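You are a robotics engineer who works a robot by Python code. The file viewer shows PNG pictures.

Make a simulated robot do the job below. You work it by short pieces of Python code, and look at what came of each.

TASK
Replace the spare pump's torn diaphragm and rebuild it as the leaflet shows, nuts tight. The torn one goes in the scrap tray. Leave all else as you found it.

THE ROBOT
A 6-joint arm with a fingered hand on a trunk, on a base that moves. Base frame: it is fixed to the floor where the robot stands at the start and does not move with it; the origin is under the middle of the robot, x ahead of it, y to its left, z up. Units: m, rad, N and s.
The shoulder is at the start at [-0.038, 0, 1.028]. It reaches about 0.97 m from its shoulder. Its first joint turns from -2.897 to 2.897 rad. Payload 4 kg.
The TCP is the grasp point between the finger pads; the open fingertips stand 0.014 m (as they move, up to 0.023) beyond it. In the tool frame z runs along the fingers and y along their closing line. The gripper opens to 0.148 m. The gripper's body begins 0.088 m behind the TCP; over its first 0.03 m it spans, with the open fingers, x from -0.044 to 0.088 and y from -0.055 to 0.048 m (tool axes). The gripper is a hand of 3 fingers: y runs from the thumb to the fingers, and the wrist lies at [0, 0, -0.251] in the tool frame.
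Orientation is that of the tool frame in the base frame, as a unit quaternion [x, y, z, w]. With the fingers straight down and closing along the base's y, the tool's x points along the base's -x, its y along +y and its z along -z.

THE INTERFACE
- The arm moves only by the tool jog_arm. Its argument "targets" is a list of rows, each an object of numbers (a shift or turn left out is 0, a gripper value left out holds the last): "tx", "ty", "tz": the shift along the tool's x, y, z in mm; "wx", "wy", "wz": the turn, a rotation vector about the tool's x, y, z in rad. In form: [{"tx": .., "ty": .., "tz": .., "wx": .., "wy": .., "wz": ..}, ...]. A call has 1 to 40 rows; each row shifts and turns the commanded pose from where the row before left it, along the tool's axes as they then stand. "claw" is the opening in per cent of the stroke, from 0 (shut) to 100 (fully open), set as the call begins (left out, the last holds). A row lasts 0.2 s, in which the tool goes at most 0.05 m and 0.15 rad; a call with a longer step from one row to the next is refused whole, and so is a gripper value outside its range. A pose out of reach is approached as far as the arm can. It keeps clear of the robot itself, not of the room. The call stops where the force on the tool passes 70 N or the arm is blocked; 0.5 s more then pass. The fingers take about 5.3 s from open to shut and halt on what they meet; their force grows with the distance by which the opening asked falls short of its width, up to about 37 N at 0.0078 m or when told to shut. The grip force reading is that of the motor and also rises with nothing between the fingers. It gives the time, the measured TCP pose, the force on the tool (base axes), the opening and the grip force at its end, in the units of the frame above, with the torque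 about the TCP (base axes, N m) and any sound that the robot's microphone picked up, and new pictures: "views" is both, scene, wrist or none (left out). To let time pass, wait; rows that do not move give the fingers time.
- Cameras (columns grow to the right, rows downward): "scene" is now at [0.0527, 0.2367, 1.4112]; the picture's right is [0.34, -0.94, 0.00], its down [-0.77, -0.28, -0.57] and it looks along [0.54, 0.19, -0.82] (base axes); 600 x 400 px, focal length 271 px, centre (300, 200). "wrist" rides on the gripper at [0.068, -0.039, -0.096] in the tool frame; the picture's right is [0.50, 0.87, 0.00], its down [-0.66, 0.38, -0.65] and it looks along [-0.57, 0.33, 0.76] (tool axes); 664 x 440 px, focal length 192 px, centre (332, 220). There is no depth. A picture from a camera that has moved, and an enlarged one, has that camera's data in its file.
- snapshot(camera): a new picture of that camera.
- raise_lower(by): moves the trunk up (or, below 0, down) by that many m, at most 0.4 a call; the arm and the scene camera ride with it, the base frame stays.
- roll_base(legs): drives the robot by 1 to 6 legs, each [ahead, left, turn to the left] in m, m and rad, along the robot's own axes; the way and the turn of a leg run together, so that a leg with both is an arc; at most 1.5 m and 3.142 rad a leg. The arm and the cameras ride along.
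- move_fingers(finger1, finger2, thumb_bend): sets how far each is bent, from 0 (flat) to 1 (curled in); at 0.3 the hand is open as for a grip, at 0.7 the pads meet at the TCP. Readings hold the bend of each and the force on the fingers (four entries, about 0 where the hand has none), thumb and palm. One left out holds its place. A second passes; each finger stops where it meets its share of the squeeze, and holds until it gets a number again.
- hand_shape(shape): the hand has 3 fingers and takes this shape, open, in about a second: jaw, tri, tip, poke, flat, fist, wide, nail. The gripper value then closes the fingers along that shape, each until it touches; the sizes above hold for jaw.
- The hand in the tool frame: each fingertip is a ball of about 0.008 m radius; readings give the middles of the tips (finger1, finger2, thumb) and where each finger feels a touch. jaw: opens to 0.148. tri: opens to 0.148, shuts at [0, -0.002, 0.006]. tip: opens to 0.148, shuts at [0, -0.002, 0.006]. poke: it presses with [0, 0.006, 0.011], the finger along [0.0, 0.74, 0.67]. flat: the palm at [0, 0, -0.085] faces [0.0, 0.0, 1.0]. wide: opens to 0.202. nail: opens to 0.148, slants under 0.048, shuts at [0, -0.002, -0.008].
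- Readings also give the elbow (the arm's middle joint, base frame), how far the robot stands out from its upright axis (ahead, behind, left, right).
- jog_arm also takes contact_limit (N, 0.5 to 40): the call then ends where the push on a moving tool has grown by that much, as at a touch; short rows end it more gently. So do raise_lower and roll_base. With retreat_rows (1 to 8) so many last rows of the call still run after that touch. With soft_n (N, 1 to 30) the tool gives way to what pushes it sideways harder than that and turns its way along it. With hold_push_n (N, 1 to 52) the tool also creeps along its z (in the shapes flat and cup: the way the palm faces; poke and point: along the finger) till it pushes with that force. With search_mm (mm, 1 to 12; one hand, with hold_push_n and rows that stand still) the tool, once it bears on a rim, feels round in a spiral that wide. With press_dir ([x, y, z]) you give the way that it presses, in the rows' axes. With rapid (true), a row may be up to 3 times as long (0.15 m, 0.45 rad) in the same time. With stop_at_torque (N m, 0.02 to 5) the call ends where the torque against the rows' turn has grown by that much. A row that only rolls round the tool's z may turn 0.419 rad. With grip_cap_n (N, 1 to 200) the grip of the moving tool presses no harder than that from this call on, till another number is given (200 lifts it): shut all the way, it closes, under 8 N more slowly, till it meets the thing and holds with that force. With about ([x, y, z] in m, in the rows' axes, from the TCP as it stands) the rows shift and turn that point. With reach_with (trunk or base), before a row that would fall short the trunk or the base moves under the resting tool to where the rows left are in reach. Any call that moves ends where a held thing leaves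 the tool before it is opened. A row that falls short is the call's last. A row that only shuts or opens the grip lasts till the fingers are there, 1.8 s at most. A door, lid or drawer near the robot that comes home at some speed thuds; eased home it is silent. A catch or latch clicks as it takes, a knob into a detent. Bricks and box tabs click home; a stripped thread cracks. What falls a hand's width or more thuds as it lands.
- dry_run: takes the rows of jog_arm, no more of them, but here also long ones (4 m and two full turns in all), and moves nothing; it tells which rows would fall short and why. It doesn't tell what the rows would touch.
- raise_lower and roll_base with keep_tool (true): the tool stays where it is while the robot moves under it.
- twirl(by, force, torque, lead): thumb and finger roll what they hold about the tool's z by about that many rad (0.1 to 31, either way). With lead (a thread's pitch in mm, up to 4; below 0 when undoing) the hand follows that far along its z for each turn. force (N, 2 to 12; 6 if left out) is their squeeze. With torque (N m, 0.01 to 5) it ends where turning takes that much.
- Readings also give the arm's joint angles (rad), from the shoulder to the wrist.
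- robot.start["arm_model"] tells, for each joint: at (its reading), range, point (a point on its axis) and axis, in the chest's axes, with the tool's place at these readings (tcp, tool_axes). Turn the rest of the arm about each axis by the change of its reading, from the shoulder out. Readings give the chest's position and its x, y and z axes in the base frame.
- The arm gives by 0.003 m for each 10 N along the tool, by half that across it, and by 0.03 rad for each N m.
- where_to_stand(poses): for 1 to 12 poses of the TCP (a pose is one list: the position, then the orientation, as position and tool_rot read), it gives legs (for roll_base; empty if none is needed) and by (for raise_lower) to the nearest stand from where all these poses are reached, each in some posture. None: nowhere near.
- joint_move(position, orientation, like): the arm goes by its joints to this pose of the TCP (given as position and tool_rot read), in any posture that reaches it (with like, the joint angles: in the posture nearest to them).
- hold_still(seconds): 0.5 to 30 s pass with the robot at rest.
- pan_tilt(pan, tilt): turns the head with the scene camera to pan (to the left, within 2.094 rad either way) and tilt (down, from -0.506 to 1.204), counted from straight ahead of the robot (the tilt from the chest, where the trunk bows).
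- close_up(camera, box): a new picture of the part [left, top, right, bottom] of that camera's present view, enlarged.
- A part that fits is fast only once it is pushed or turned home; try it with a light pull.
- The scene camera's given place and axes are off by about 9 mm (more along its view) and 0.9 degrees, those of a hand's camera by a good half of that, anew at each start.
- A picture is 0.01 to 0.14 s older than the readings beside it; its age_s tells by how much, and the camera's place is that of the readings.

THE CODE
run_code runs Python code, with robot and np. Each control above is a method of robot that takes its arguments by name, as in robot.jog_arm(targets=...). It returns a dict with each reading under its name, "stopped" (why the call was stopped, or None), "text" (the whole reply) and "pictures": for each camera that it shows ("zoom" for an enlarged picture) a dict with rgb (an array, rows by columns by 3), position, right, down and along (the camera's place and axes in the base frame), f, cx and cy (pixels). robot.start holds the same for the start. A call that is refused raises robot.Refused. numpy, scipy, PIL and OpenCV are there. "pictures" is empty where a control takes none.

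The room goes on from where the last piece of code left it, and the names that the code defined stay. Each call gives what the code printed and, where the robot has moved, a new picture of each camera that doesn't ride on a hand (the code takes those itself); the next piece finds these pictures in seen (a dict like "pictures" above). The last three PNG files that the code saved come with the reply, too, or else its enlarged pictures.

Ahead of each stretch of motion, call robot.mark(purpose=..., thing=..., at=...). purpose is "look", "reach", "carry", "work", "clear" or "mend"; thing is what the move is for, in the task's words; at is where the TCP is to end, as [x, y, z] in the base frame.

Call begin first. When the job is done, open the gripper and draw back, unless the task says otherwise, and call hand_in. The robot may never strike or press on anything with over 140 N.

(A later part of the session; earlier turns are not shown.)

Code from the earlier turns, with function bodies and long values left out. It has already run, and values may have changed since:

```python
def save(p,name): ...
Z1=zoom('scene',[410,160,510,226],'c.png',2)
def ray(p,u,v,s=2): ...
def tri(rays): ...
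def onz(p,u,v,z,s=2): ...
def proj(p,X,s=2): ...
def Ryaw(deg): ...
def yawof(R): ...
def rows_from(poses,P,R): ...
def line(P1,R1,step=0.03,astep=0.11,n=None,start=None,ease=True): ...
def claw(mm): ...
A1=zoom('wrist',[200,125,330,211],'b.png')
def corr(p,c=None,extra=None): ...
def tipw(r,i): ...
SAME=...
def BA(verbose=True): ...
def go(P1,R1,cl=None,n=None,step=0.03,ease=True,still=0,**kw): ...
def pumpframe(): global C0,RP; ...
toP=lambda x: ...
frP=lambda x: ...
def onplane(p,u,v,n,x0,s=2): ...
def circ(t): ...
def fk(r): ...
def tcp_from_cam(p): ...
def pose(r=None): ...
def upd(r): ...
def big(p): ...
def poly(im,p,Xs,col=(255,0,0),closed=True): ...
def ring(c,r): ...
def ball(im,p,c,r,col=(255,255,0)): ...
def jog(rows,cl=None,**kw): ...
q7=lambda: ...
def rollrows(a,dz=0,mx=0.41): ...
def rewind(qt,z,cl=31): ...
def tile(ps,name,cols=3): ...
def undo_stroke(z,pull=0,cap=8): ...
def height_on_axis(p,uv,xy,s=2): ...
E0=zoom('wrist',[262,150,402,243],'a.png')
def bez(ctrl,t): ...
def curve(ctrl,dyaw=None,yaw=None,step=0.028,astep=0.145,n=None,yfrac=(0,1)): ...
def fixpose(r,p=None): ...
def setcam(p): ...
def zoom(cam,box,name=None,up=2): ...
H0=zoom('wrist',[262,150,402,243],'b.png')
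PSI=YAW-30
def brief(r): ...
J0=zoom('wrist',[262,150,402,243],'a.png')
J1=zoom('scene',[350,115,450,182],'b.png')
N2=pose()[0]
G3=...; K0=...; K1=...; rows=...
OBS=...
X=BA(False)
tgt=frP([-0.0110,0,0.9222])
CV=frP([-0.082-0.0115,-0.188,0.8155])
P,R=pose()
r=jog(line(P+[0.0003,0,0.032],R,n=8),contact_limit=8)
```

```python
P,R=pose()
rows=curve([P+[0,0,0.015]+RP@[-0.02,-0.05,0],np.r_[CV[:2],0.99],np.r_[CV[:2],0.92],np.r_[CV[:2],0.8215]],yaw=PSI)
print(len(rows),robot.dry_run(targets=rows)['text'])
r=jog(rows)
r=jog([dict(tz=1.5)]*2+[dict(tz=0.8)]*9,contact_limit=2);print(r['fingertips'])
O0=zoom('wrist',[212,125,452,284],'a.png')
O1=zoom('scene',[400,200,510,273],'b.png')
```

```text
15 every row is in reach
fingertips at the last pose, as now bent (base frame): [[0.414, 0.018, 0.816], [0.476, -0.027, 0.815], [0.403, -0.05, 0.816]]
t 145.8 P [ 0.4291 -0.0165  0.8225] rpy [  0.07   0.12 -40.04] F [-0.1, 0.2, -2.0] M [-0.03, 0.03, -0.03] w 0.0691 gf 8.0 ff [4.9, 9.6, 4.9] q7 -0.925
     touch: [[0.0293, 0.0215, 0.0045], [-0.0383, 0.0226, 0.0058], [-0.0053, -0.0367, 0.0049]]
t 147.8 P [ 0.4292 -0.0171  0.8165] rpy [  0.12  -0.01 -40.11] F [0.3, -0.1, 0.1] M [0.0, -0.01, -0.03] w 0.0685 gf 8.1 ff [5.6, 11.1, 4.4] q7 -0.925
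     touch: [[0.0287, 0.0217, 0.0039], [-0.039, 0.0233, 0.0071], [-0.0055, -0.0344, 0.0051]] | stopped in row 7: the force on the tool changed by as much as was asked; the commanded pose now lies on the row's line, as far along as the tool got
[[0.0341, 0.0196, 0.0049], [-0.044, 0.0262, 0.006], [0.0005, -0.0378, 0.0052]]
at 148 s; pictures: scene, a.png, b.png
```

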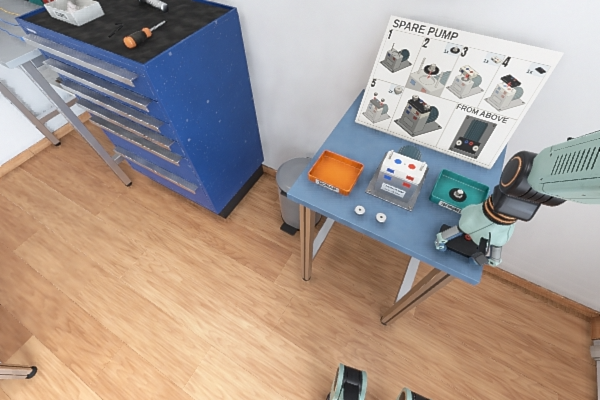

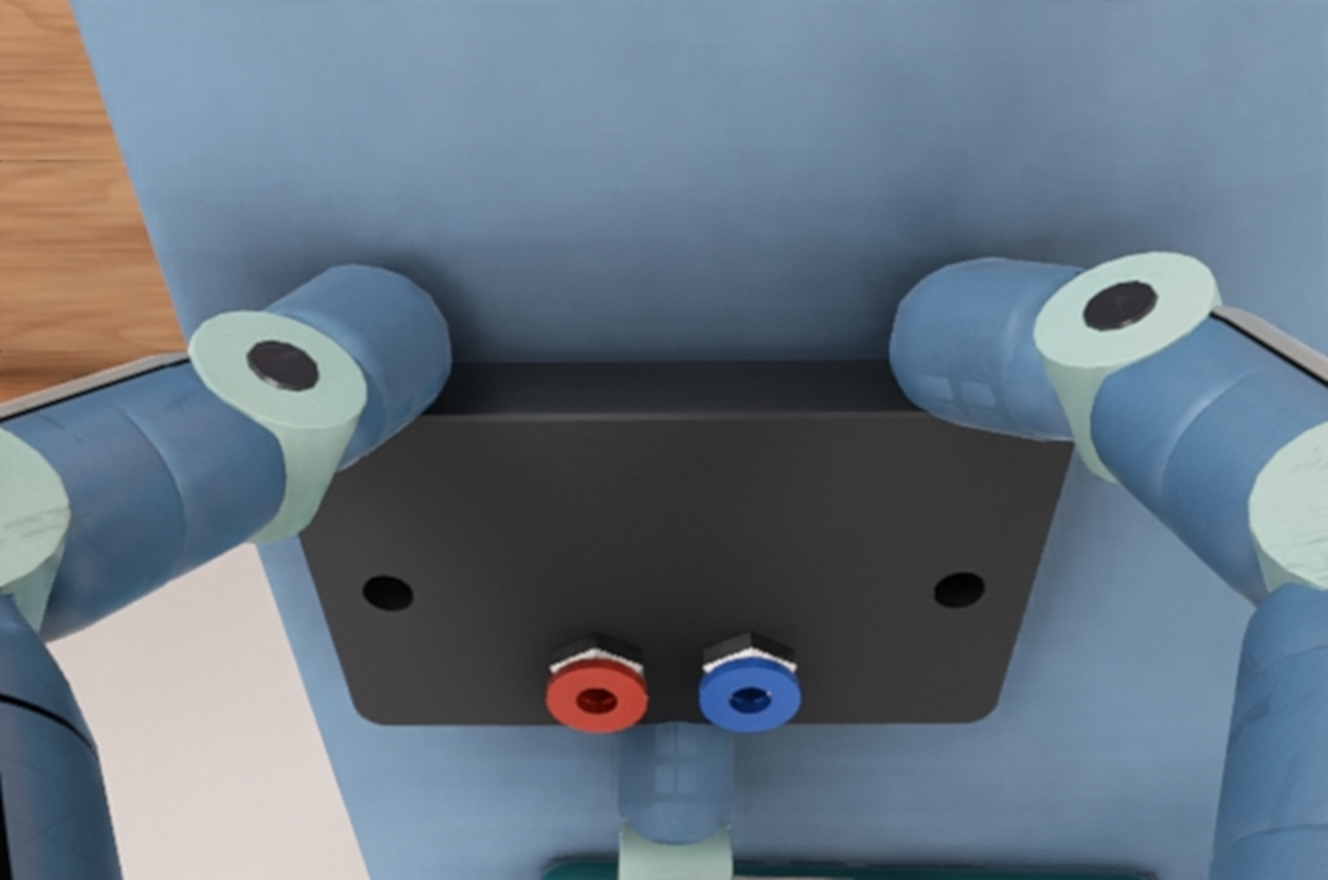

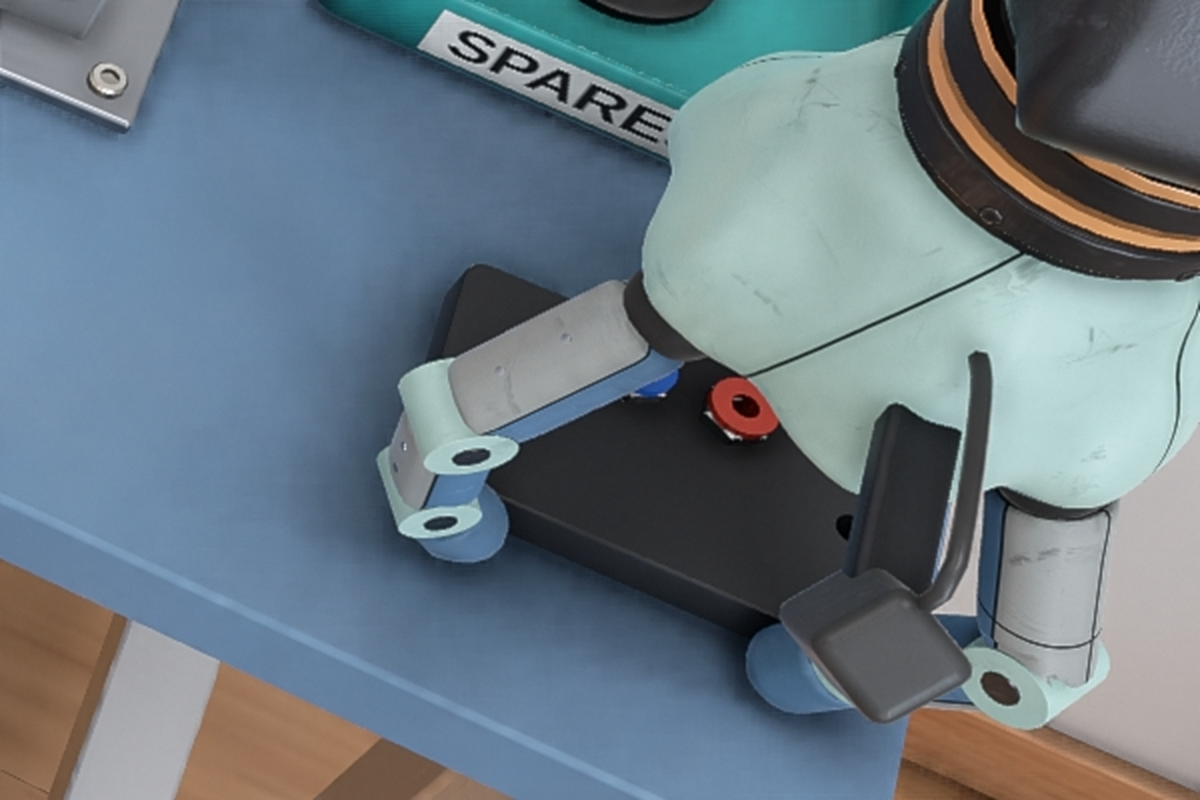

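```python
P,R=pose()
robot.mark(purpose='clear',thing='pump cover',at=list(P+[0,0,0.035]))
r=jog([{}],cl=101)
O2=zoom('wrist',[212,125,452,284],'a.png')
r=jog([dict(tz=-7),dict(tz=-14),dict(tz=-18)])
O3=zoom('wrist',[212,110,452,269])
PS2=PSI-60
tgt=frP([0.0115,0,0.9065])
robot.mark(purpose='reach',thing='valve plate',at=list(tgt))
r=upd(robot.hand_shape(shape='jaw'));brief(r)
P=pose()[0]
rows=curve([P+[0,0,0.12],P+[0,0,0.17],tgt+[0,0,0.09],tgt+[0,0,0.05]],yaw=PS2,yfrac=(0.1,1))
r=jog(rows,cl=99);print(r['fingertips'])
Q0=zoom('wrist',[202,110,462,282],'b.png')
Q1=zoom('scene',[330,130,520,270],'c.png')
```

```text
t 149.1 P [ 0.4289 -0.0171  0.8165] rpy [  0.08   0.05 -40.05] F [-0.37, -0.21, 0.06] M [0.01, 0.0, 0.0] w 0.1029 gf 0.1 ff [0.1, 0.0, 0.1] q7 -0.927
t 150.1 P [ 0.4283 -0.0175  0.8558] rpy [  0.12   0.04 -40.11] F [0.3, 0.5, -0.5] M [0.02, -0.01, 0.02] w 0.1025 gf 0.0 ff [0.1, 0.0, 0.0] q7 -0.925
t 151.0 P [ 0.4283 -0.0175  0.8553] rpy [  0.07   0.11 -40.11] F [0.2, -1.2, -0.4] M [0.0, 0.0, 0.0] w 0.1464 gf 0.1 ff [0.0, 0.0, 0.0] q7 -0.925
t 154.6 P [0.5637 0.1517 0.9559] rpy [ -0.04  -0.49 -99.7 ] F [0.0, -0.1, 0.6] M [-0.02, 0.01, 0.01] w 0.0973 gf 0.1 ff [0.0, 0.0, 0.0] q7 0.45
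[[0.0493, 0.0292, 0.006], [-0.0487, 0.0288, 0.0059], [0.0003, -0.0569, 0.0054]]
at 155 s; pictures: scene, a.png, b.png, c.png
```

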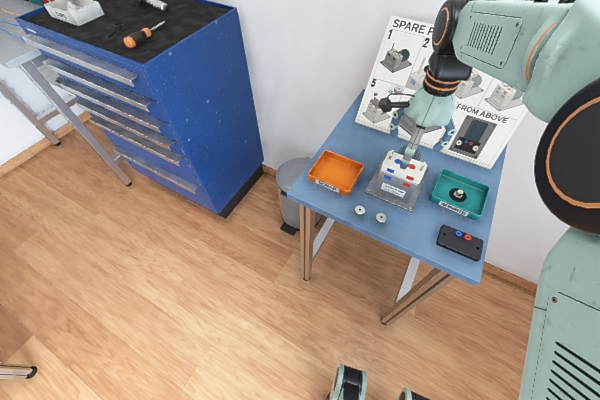

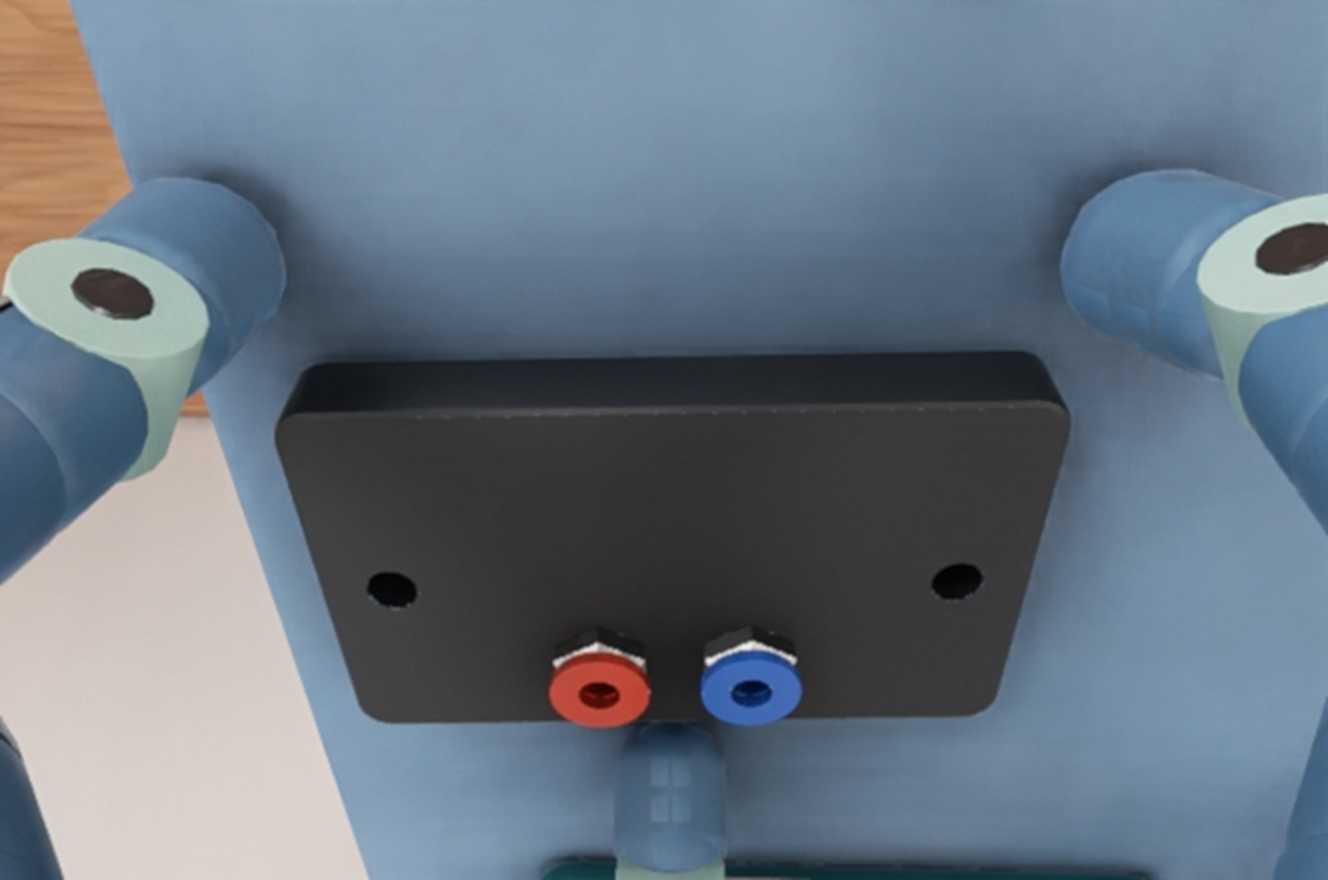

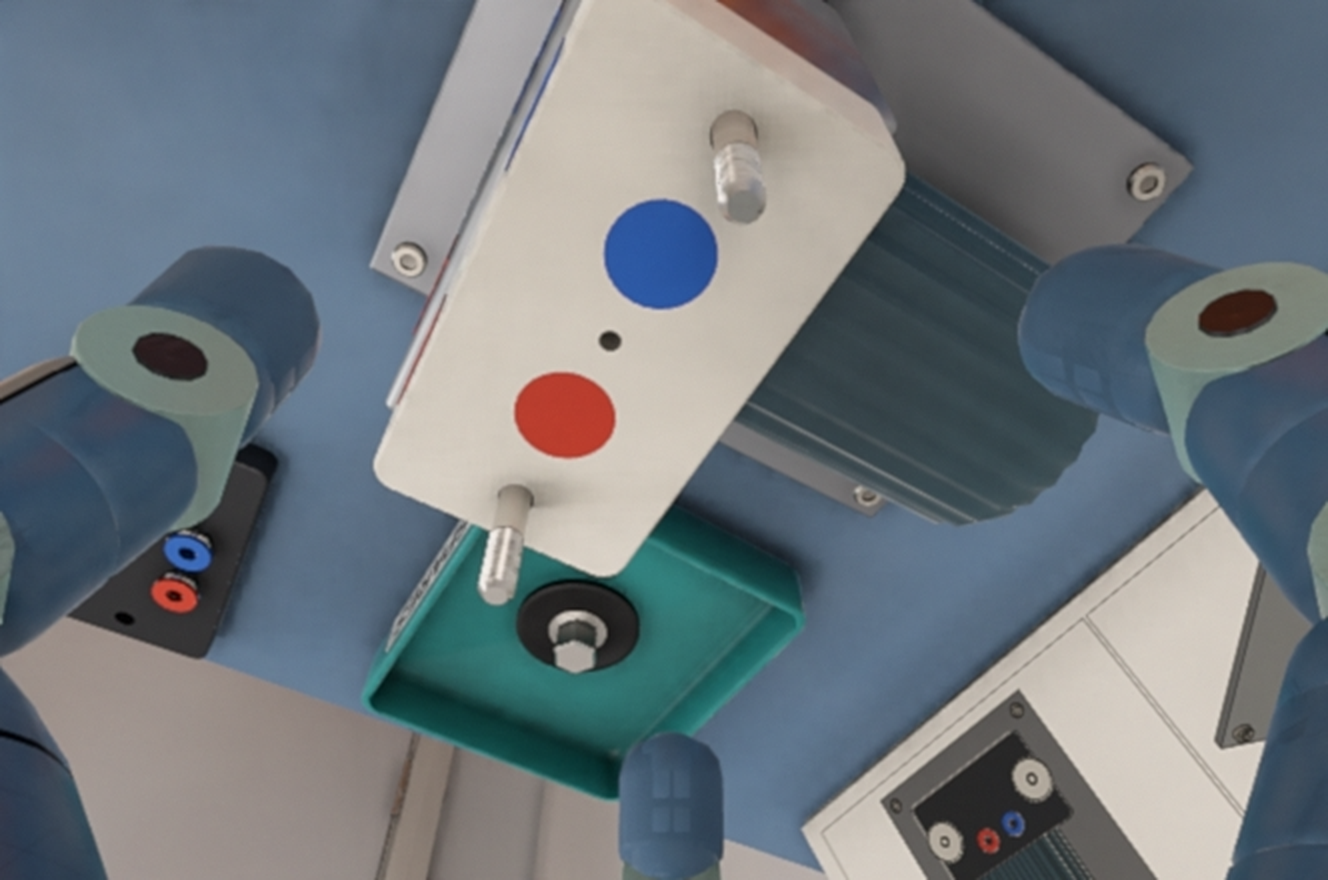

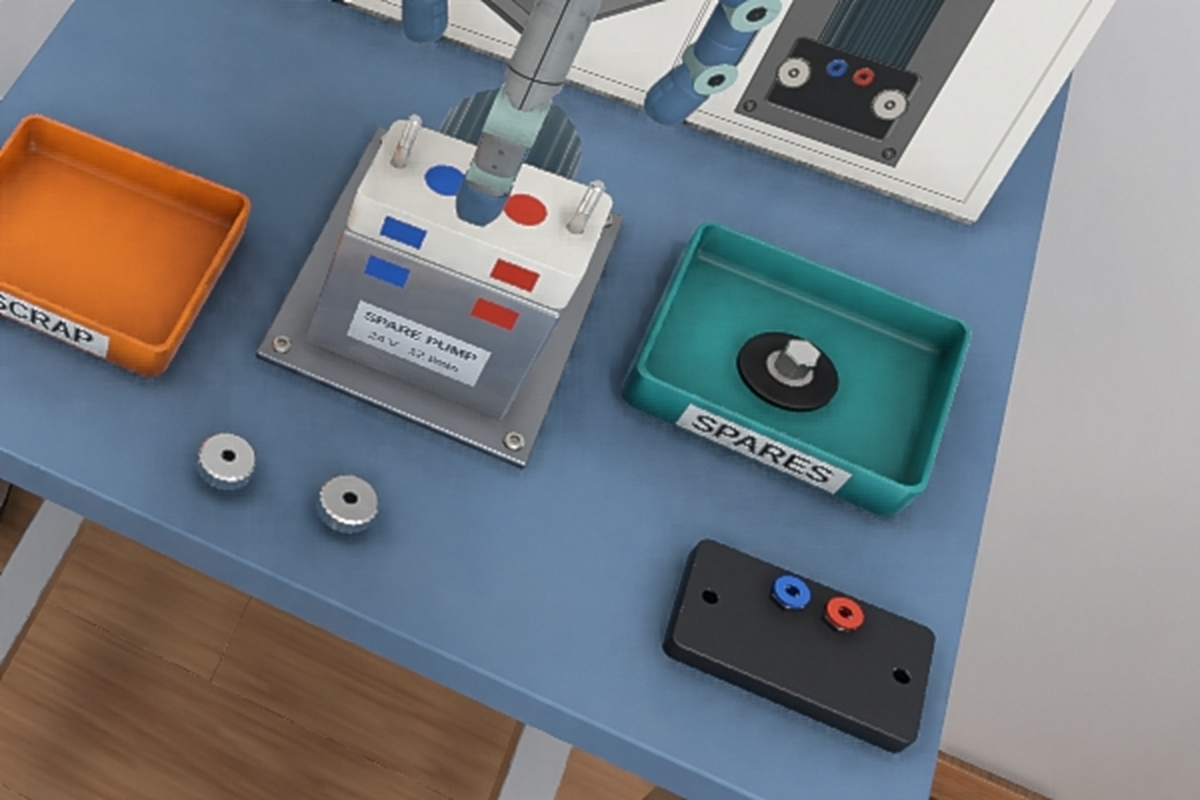

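```python
tgt=frP([0.0105,0,0.9055])
r=jog(line(tgt,Ryaw(PS2),n=9),contact_limit=3)
if not r['stopped']:
    r=jog([{},{}],cl=0,grip_cap_n=8);print(r['fingertips'])
    T0=zoom('wrist',[202,120,462,292],'a.png')
    VP=frP([-0.100+0.0105,-0.075,0.8190])
    robot.mark(purpose='carry',thing='valve plate',at=list(VP))
    if min(r['finger forces'][i] for i in (0,1,4))>1.5:
        P,R=pose()
        r=jog(line(P+[0,0,0.060],R,n=12),contact_limit=8);print(r['fingertips'])
        T1=zoom('wrist',[202,120,462,292],'b.png')
        T2=zoom('scene',[350,120,460,193],'c.png')
```

```text
t 157.2 P [0.5645 0.152  0.9044] rpy [  -0.15   -0.11 -100.01] F [-0.5, -1.6, 0.8] M [-0.02, 0.0, -0.01] w 0.0973 gf 0.0 ff [0.1, 0.0, 0.1] q7 0.452
t 159.8 P [0.5651 0.1522 0.905 ] rpy [   0.03    0.31 -100.  ] F [0.38, -0.02, -0.16] M [-0.05, -0.02, -0.01] w 0.0652 gf 7.8 ff [5.2, 4.8, 10.1] q7 0.447
     touch: [[0.0298, 0.0144, 0.0046], [-0.0302, 0.014, 0.0055], [-0.0003, -0.038, 0.0057]]
[[0.0311, 0.0199, 0.0048], [-0.0301, 0.0197, 0.0044], [0.0, -0.0427, 0.0059]]
t 162.9 P [0.5638 0.1527 0.9652] rpy [  0.04   0.29 -99.96] F [-0.3, -0.1, -0.7] M [-0.04, -0.02, 0.01] w 0.0645 gf 8.4 ff [5.8, 5.0, 10.8] q7 0.447
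     touch: [[0.0294, 0.0128, 0.006], [-0.0313, 0.0118, 0.0051], [-0.0001, -0.0385, 0.0056]]
[[0.0307, 0.0197, 0.0058], [-0.0311, 0.0183, 0.0058], [-0.0002, -0.0457, 0.0062]]
at 163 s; pictures: scene, a.png, b.png, c.png
```

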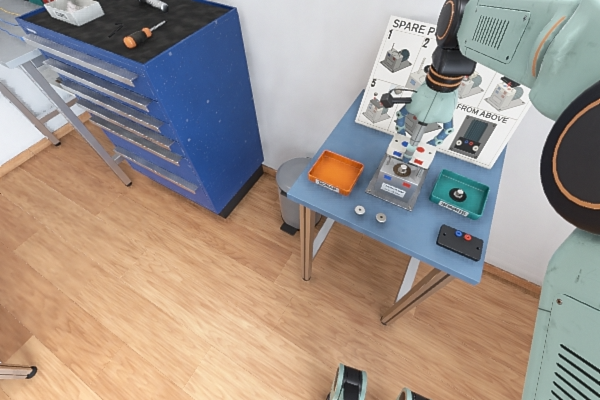

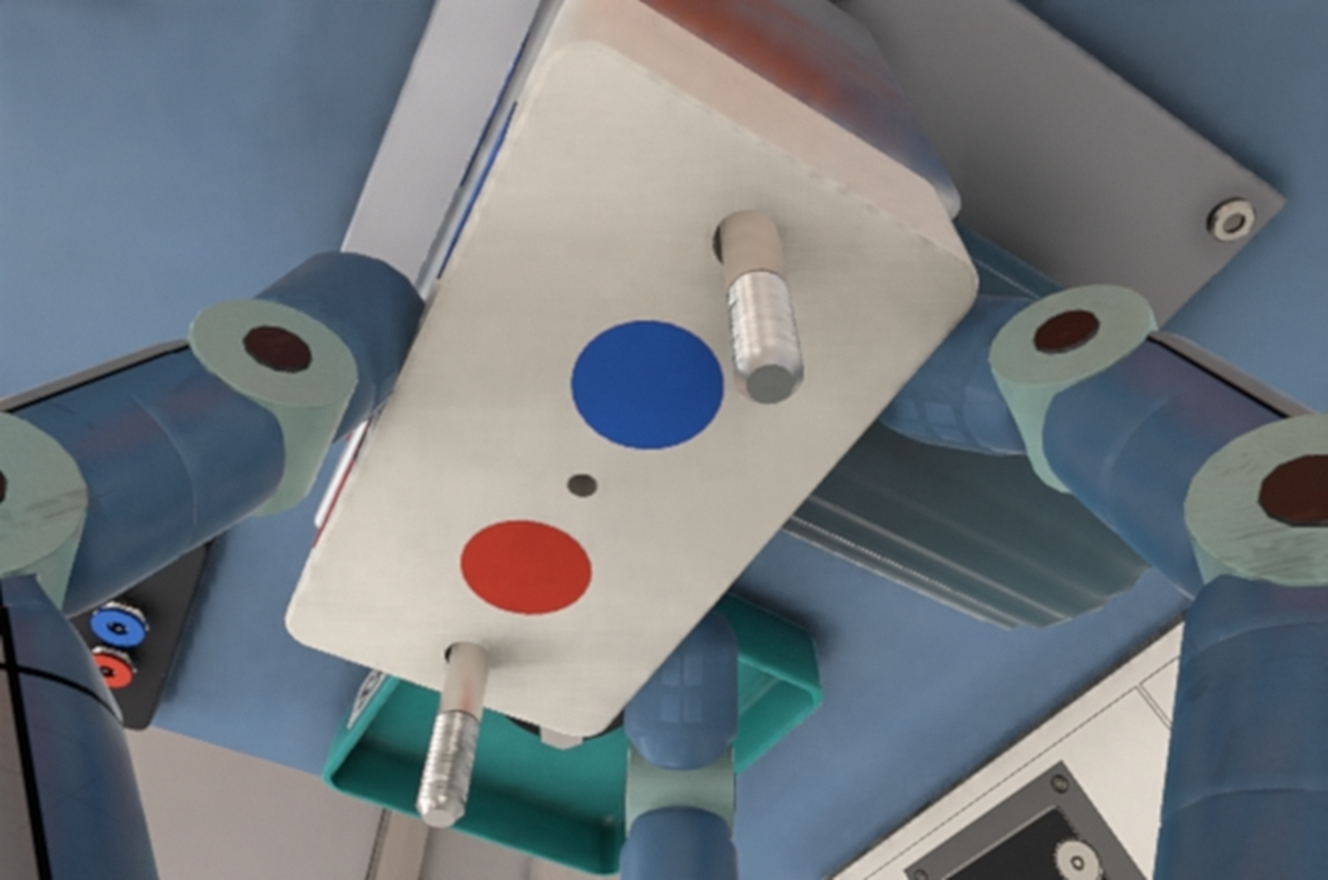

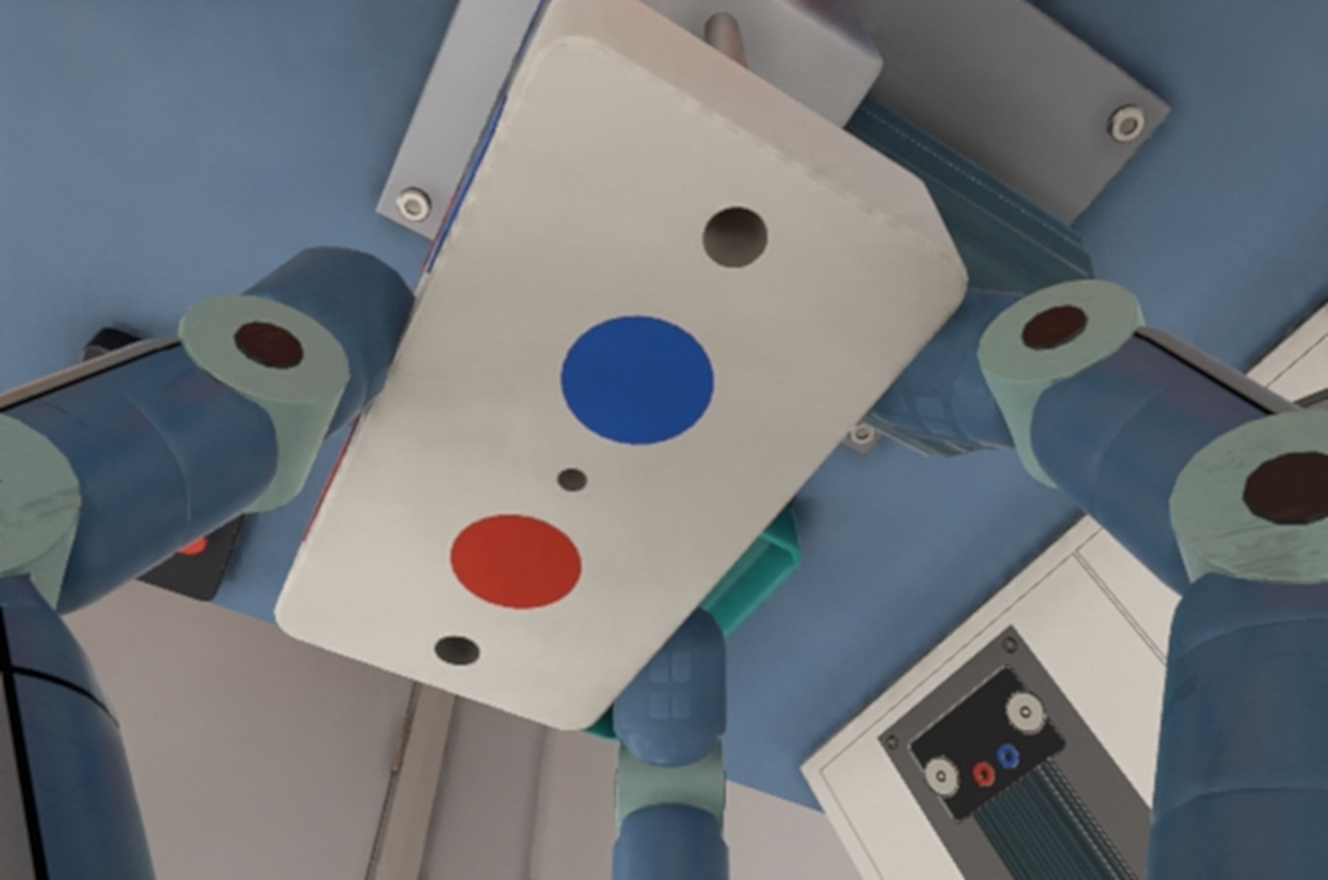

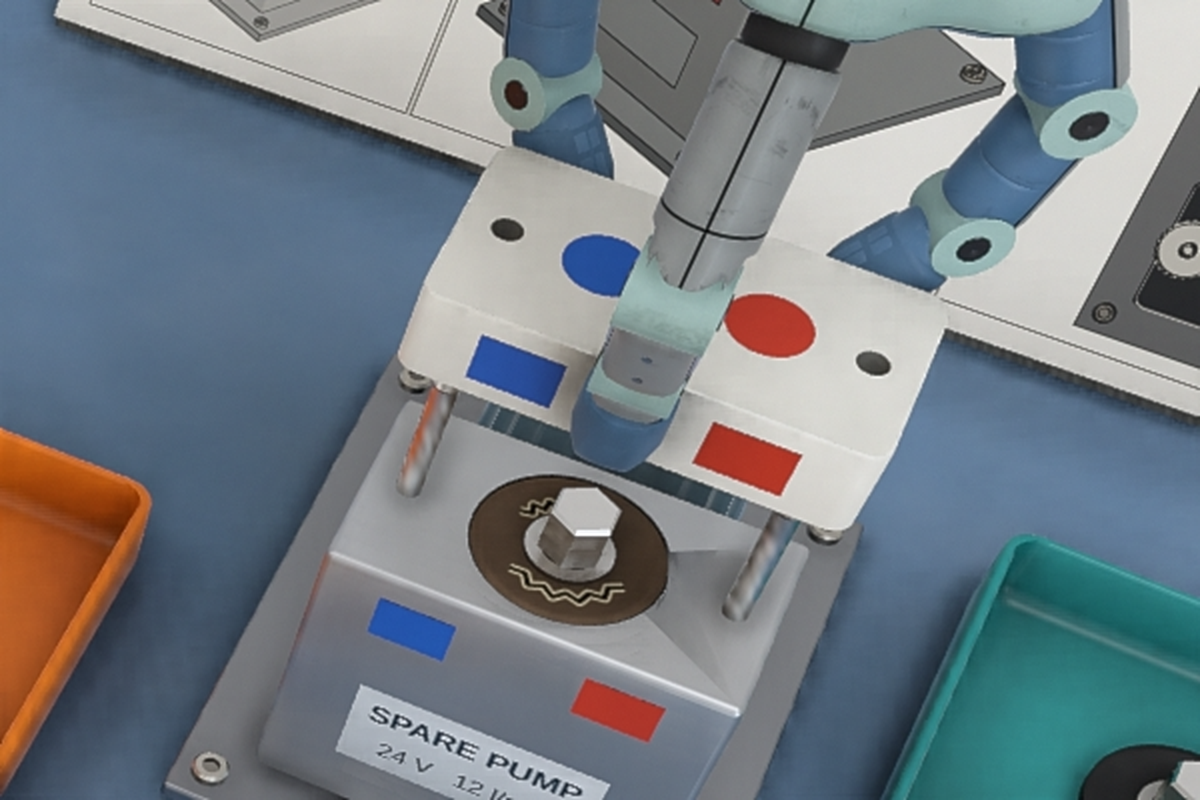

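```python
VP=frP([-0.0870,-0.076,0.8180])
robot.mark(purpose='carry',thing='valve plate',at=list(VP))
P,R=pose()
rows=curve([P+RP@[-0.05,-0.04,0.005],np.r_[VP[:2],0.98],np.r_[VP[:2],0.92],np.r_[VP[:2],0.8235]],yaw=PS2)
print(len(rows),robot.dry_run(targets=rows)['text'])
r=jog(rows)
U0=zoom('wrist',[202,120,462,292],'a.png')
r=jog([dict(tz=1.5)]*2+[dict(tz=0.8)]*8,contact_limit=2);print(r['fingertips'])
U1=zoom('wrist',[202,120,462,292],'b.png')
U2=zoom('scene',[360,180,490,267],'c.png')
```

```text
12 every row is in reach
fingertips at the last pose, as now bent (base frame): [[0.478, 0.118, 0.817], [0.466, 0.058, 0.817], [0.41, 0.1, 0.817]]
t 165.6 P [0.4547 0.0926 0.8235] rpy [  0.03   0.23 -99.99] F [0.8, -0.5, -1.3] M [0.03, -0.02, 0.01] w 0.0645 gf 8.6 ff [5.7, 4.9, 10.8] q7 0.394
     touch: [[0.0299, 0.0134, 0.0061], [-0.0312, 0.0114, 0.0044], [0.0009, -0.0385, 0.0056]]
t 167.2 P [0.4545 0.093  0.8198] rpy [   0.02    0.16 -100.01] F [-0.3, 0.5, 1.5] M [-0.08, -0.02, 0.0] w 0.0649 gf 8.1 ff [5.7, 5.1, 10.7] q7 0.4
     touch: [[0.0307, 0.0129, 0.0072], [-0.031, 0.0127, 0.0053], [0.0001, -0.0392, 0.0062]] | stopped in row 5: the force on the tool changed by as much as was asked; the commanded pose now lies on the row's line, as far along as the tool got
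[[0.0297, 0.0179, 0.0067], [-0.03, 0.0175, 0.0054], [-0.0002, -0.0457, 0.0062]]
at 167 s; pictures: scene, a.png, b.png, c.png
```

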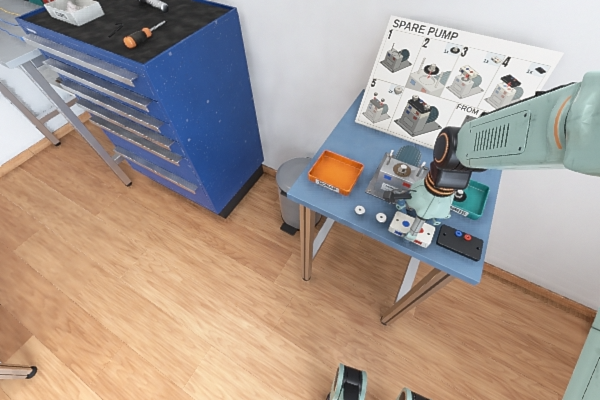

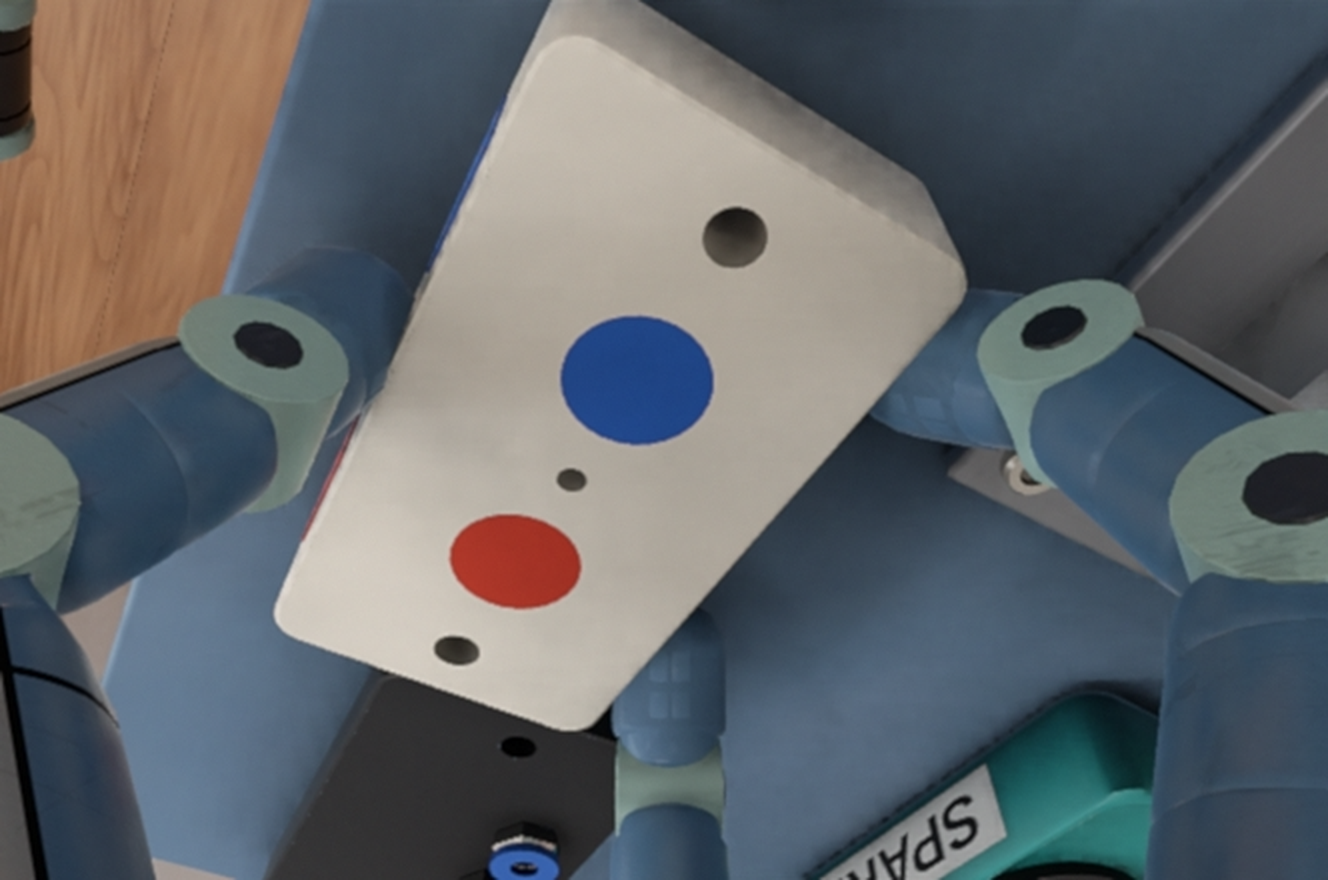

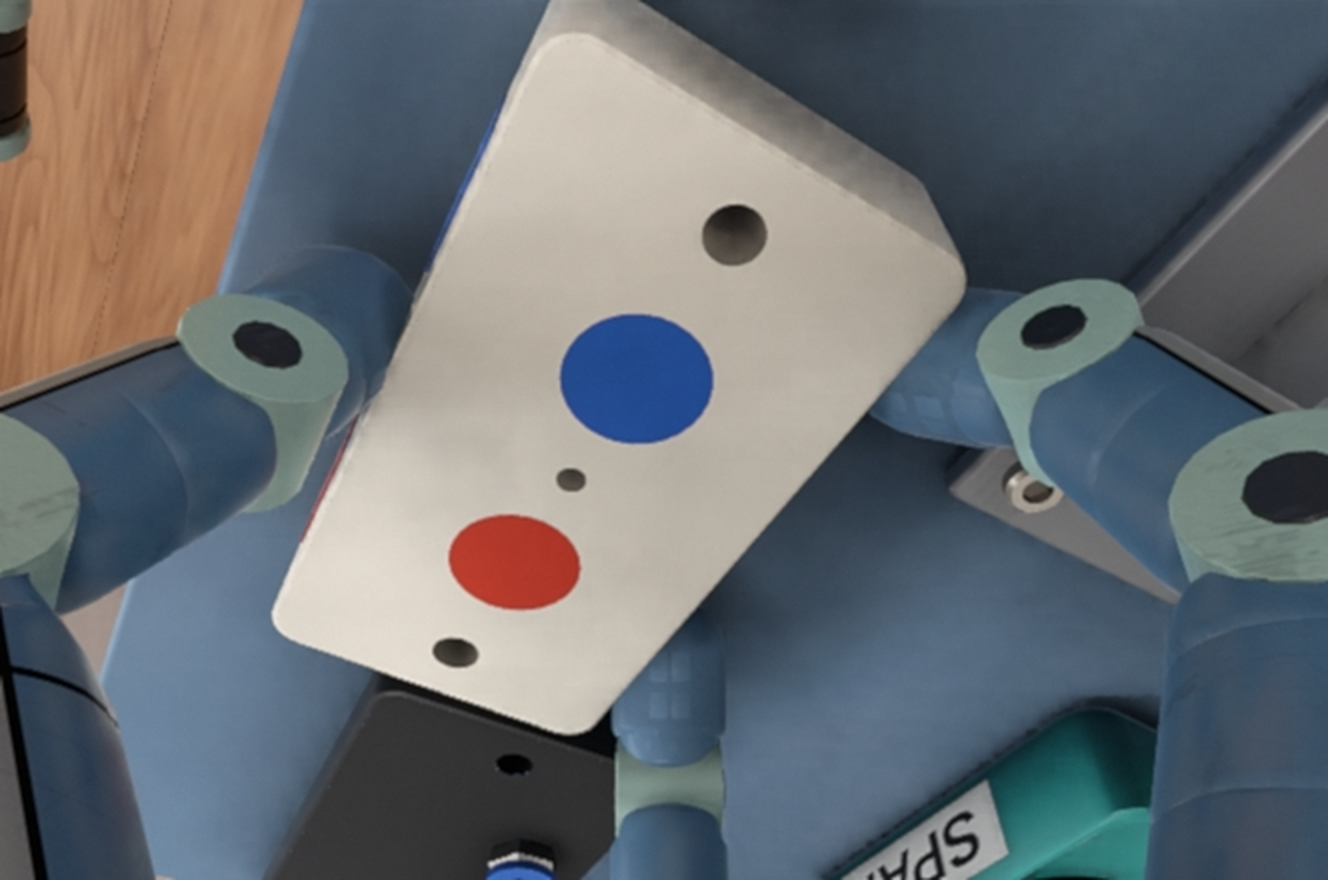

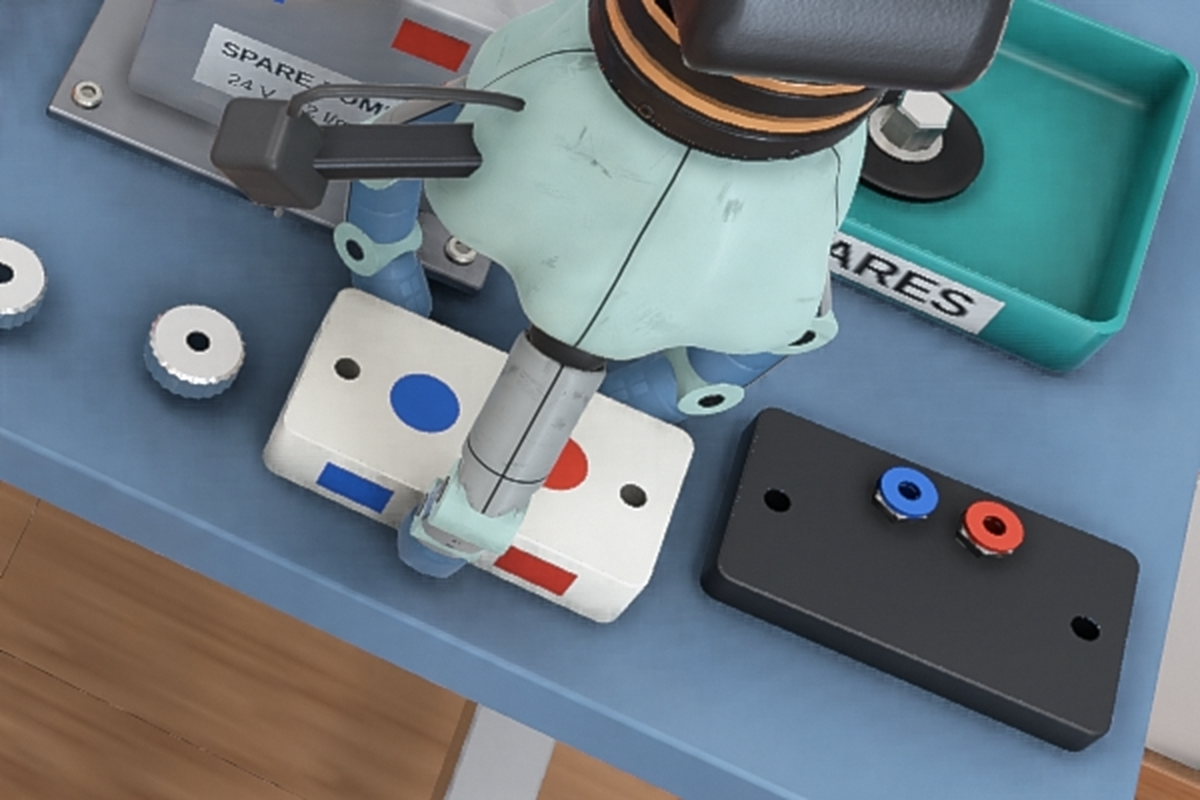

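```python
VP=pose()[0]
robot.mark(purpose='clear',thing='valve plate',at=list(VP+[0,0,0.04]))
r=jog([{}],cl=88)
U3=zoom('wrist',[202,120,462,292],'a.png')
hv=[(561,489),(597,487),(621,509),(610,532),(576,534),(551,511)]
hz=height_on_axis(T2,np.mean(hv,0),C0);print(toP(hz))
V=np.array([toP(onz(corr(T2),*uv,hz[2])) for uv in hv]);V-=V.mean(0);print(np.hypot(V[:,0],V[:,1]),np.degrees(np.arctan2(V[:,1],V[:,0])))
hv=[(676,489),(722,510),(729,552),(692,573),(646,552),(640,510)]
V=np.array([toP(onz(corr(A1),*uv,X['hex'][2])) for uv in hv]);print(V.mean(0));V-=V.mean(0);print(np.hypot(V[:,0],V[:,1]),np.degrees(np.arctan2(V[:,1],V[:,0])))
print('washer',height_on_axis(A1,(702,495),X['hex']),height_on_axis(Z1,(578,417),X['hex']),'disc',height_on_axis(Z1,(576,421),X['hex']))
tgt=frP([0,0,0.906])
robot.mark(purpose='reach',thing='torn diaphragm',at=list(tgt))
P=pose()[0]
rows=curve([P+[0,0,0.10],P+[0,0,0.17],P+[0,0,0.17],tgt+[0,0,0.062]],yaw=PS2)
r=jog(rows)
r=upd(robot.hand_shape(shape='tip'));brief(r)
V0=zoom('wrist',[242,100,422,219],'b.png')
V1=zoom('scene',[360,135,460,202],'c.png')
```

```text
t 168.5 P [0.4544 0.0933 0.8197] rpy [  0.     0.27 -99.98] F [0.04, 0.06, 0.11] M [-0.01, 0.01, 0.03] w 0.0889 gf 0.1 ff [0.0, 0.0, 0.1] q7 0.396
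[-0.      0.0001  0.8992]
[0.0077 0.008  0.0079 0.0076 0.0079 0.0078] [  63.1802   -0.1884  -58.2693 -118.9629 -178.3827  120.6711]
[ 0.0635 -0.1551  0.8231]
[0.0076 0.008  0.0076 0.0077 0.0081 0.0074] [ 175.3307  116.7985   58.253    -5.06    -64.0945 -122.9842]
washer [ 0.5883 -0.011   0.8104] [ 0.5884 -0.011   0.8107] disc [ 0.5883 -0.0112  0.8094]
t 171.5 P [0.5533 0.1535 0.9682] rpy [  -0.16   -0.25 -100.36] F [0.1, 0.2, -0.1] M [0.02, 0.01, -0.01] w 0.0882 gf 0.0 ff [0.1, 0.1, 0.1] q7 0.466
t 172.4 P [0.5529 0.1531 0.9681] rpy [  -0.06   -0.21 -100.38] F [0.8, -0.6, -1.0] M [0.03, -0.04, 0.0] w 0.1445 gf 0.0 ff [0.0, 0.0, 0.0] q7 0.466
at 172 s; pictures: scene, a.png, b.png, c.png
```

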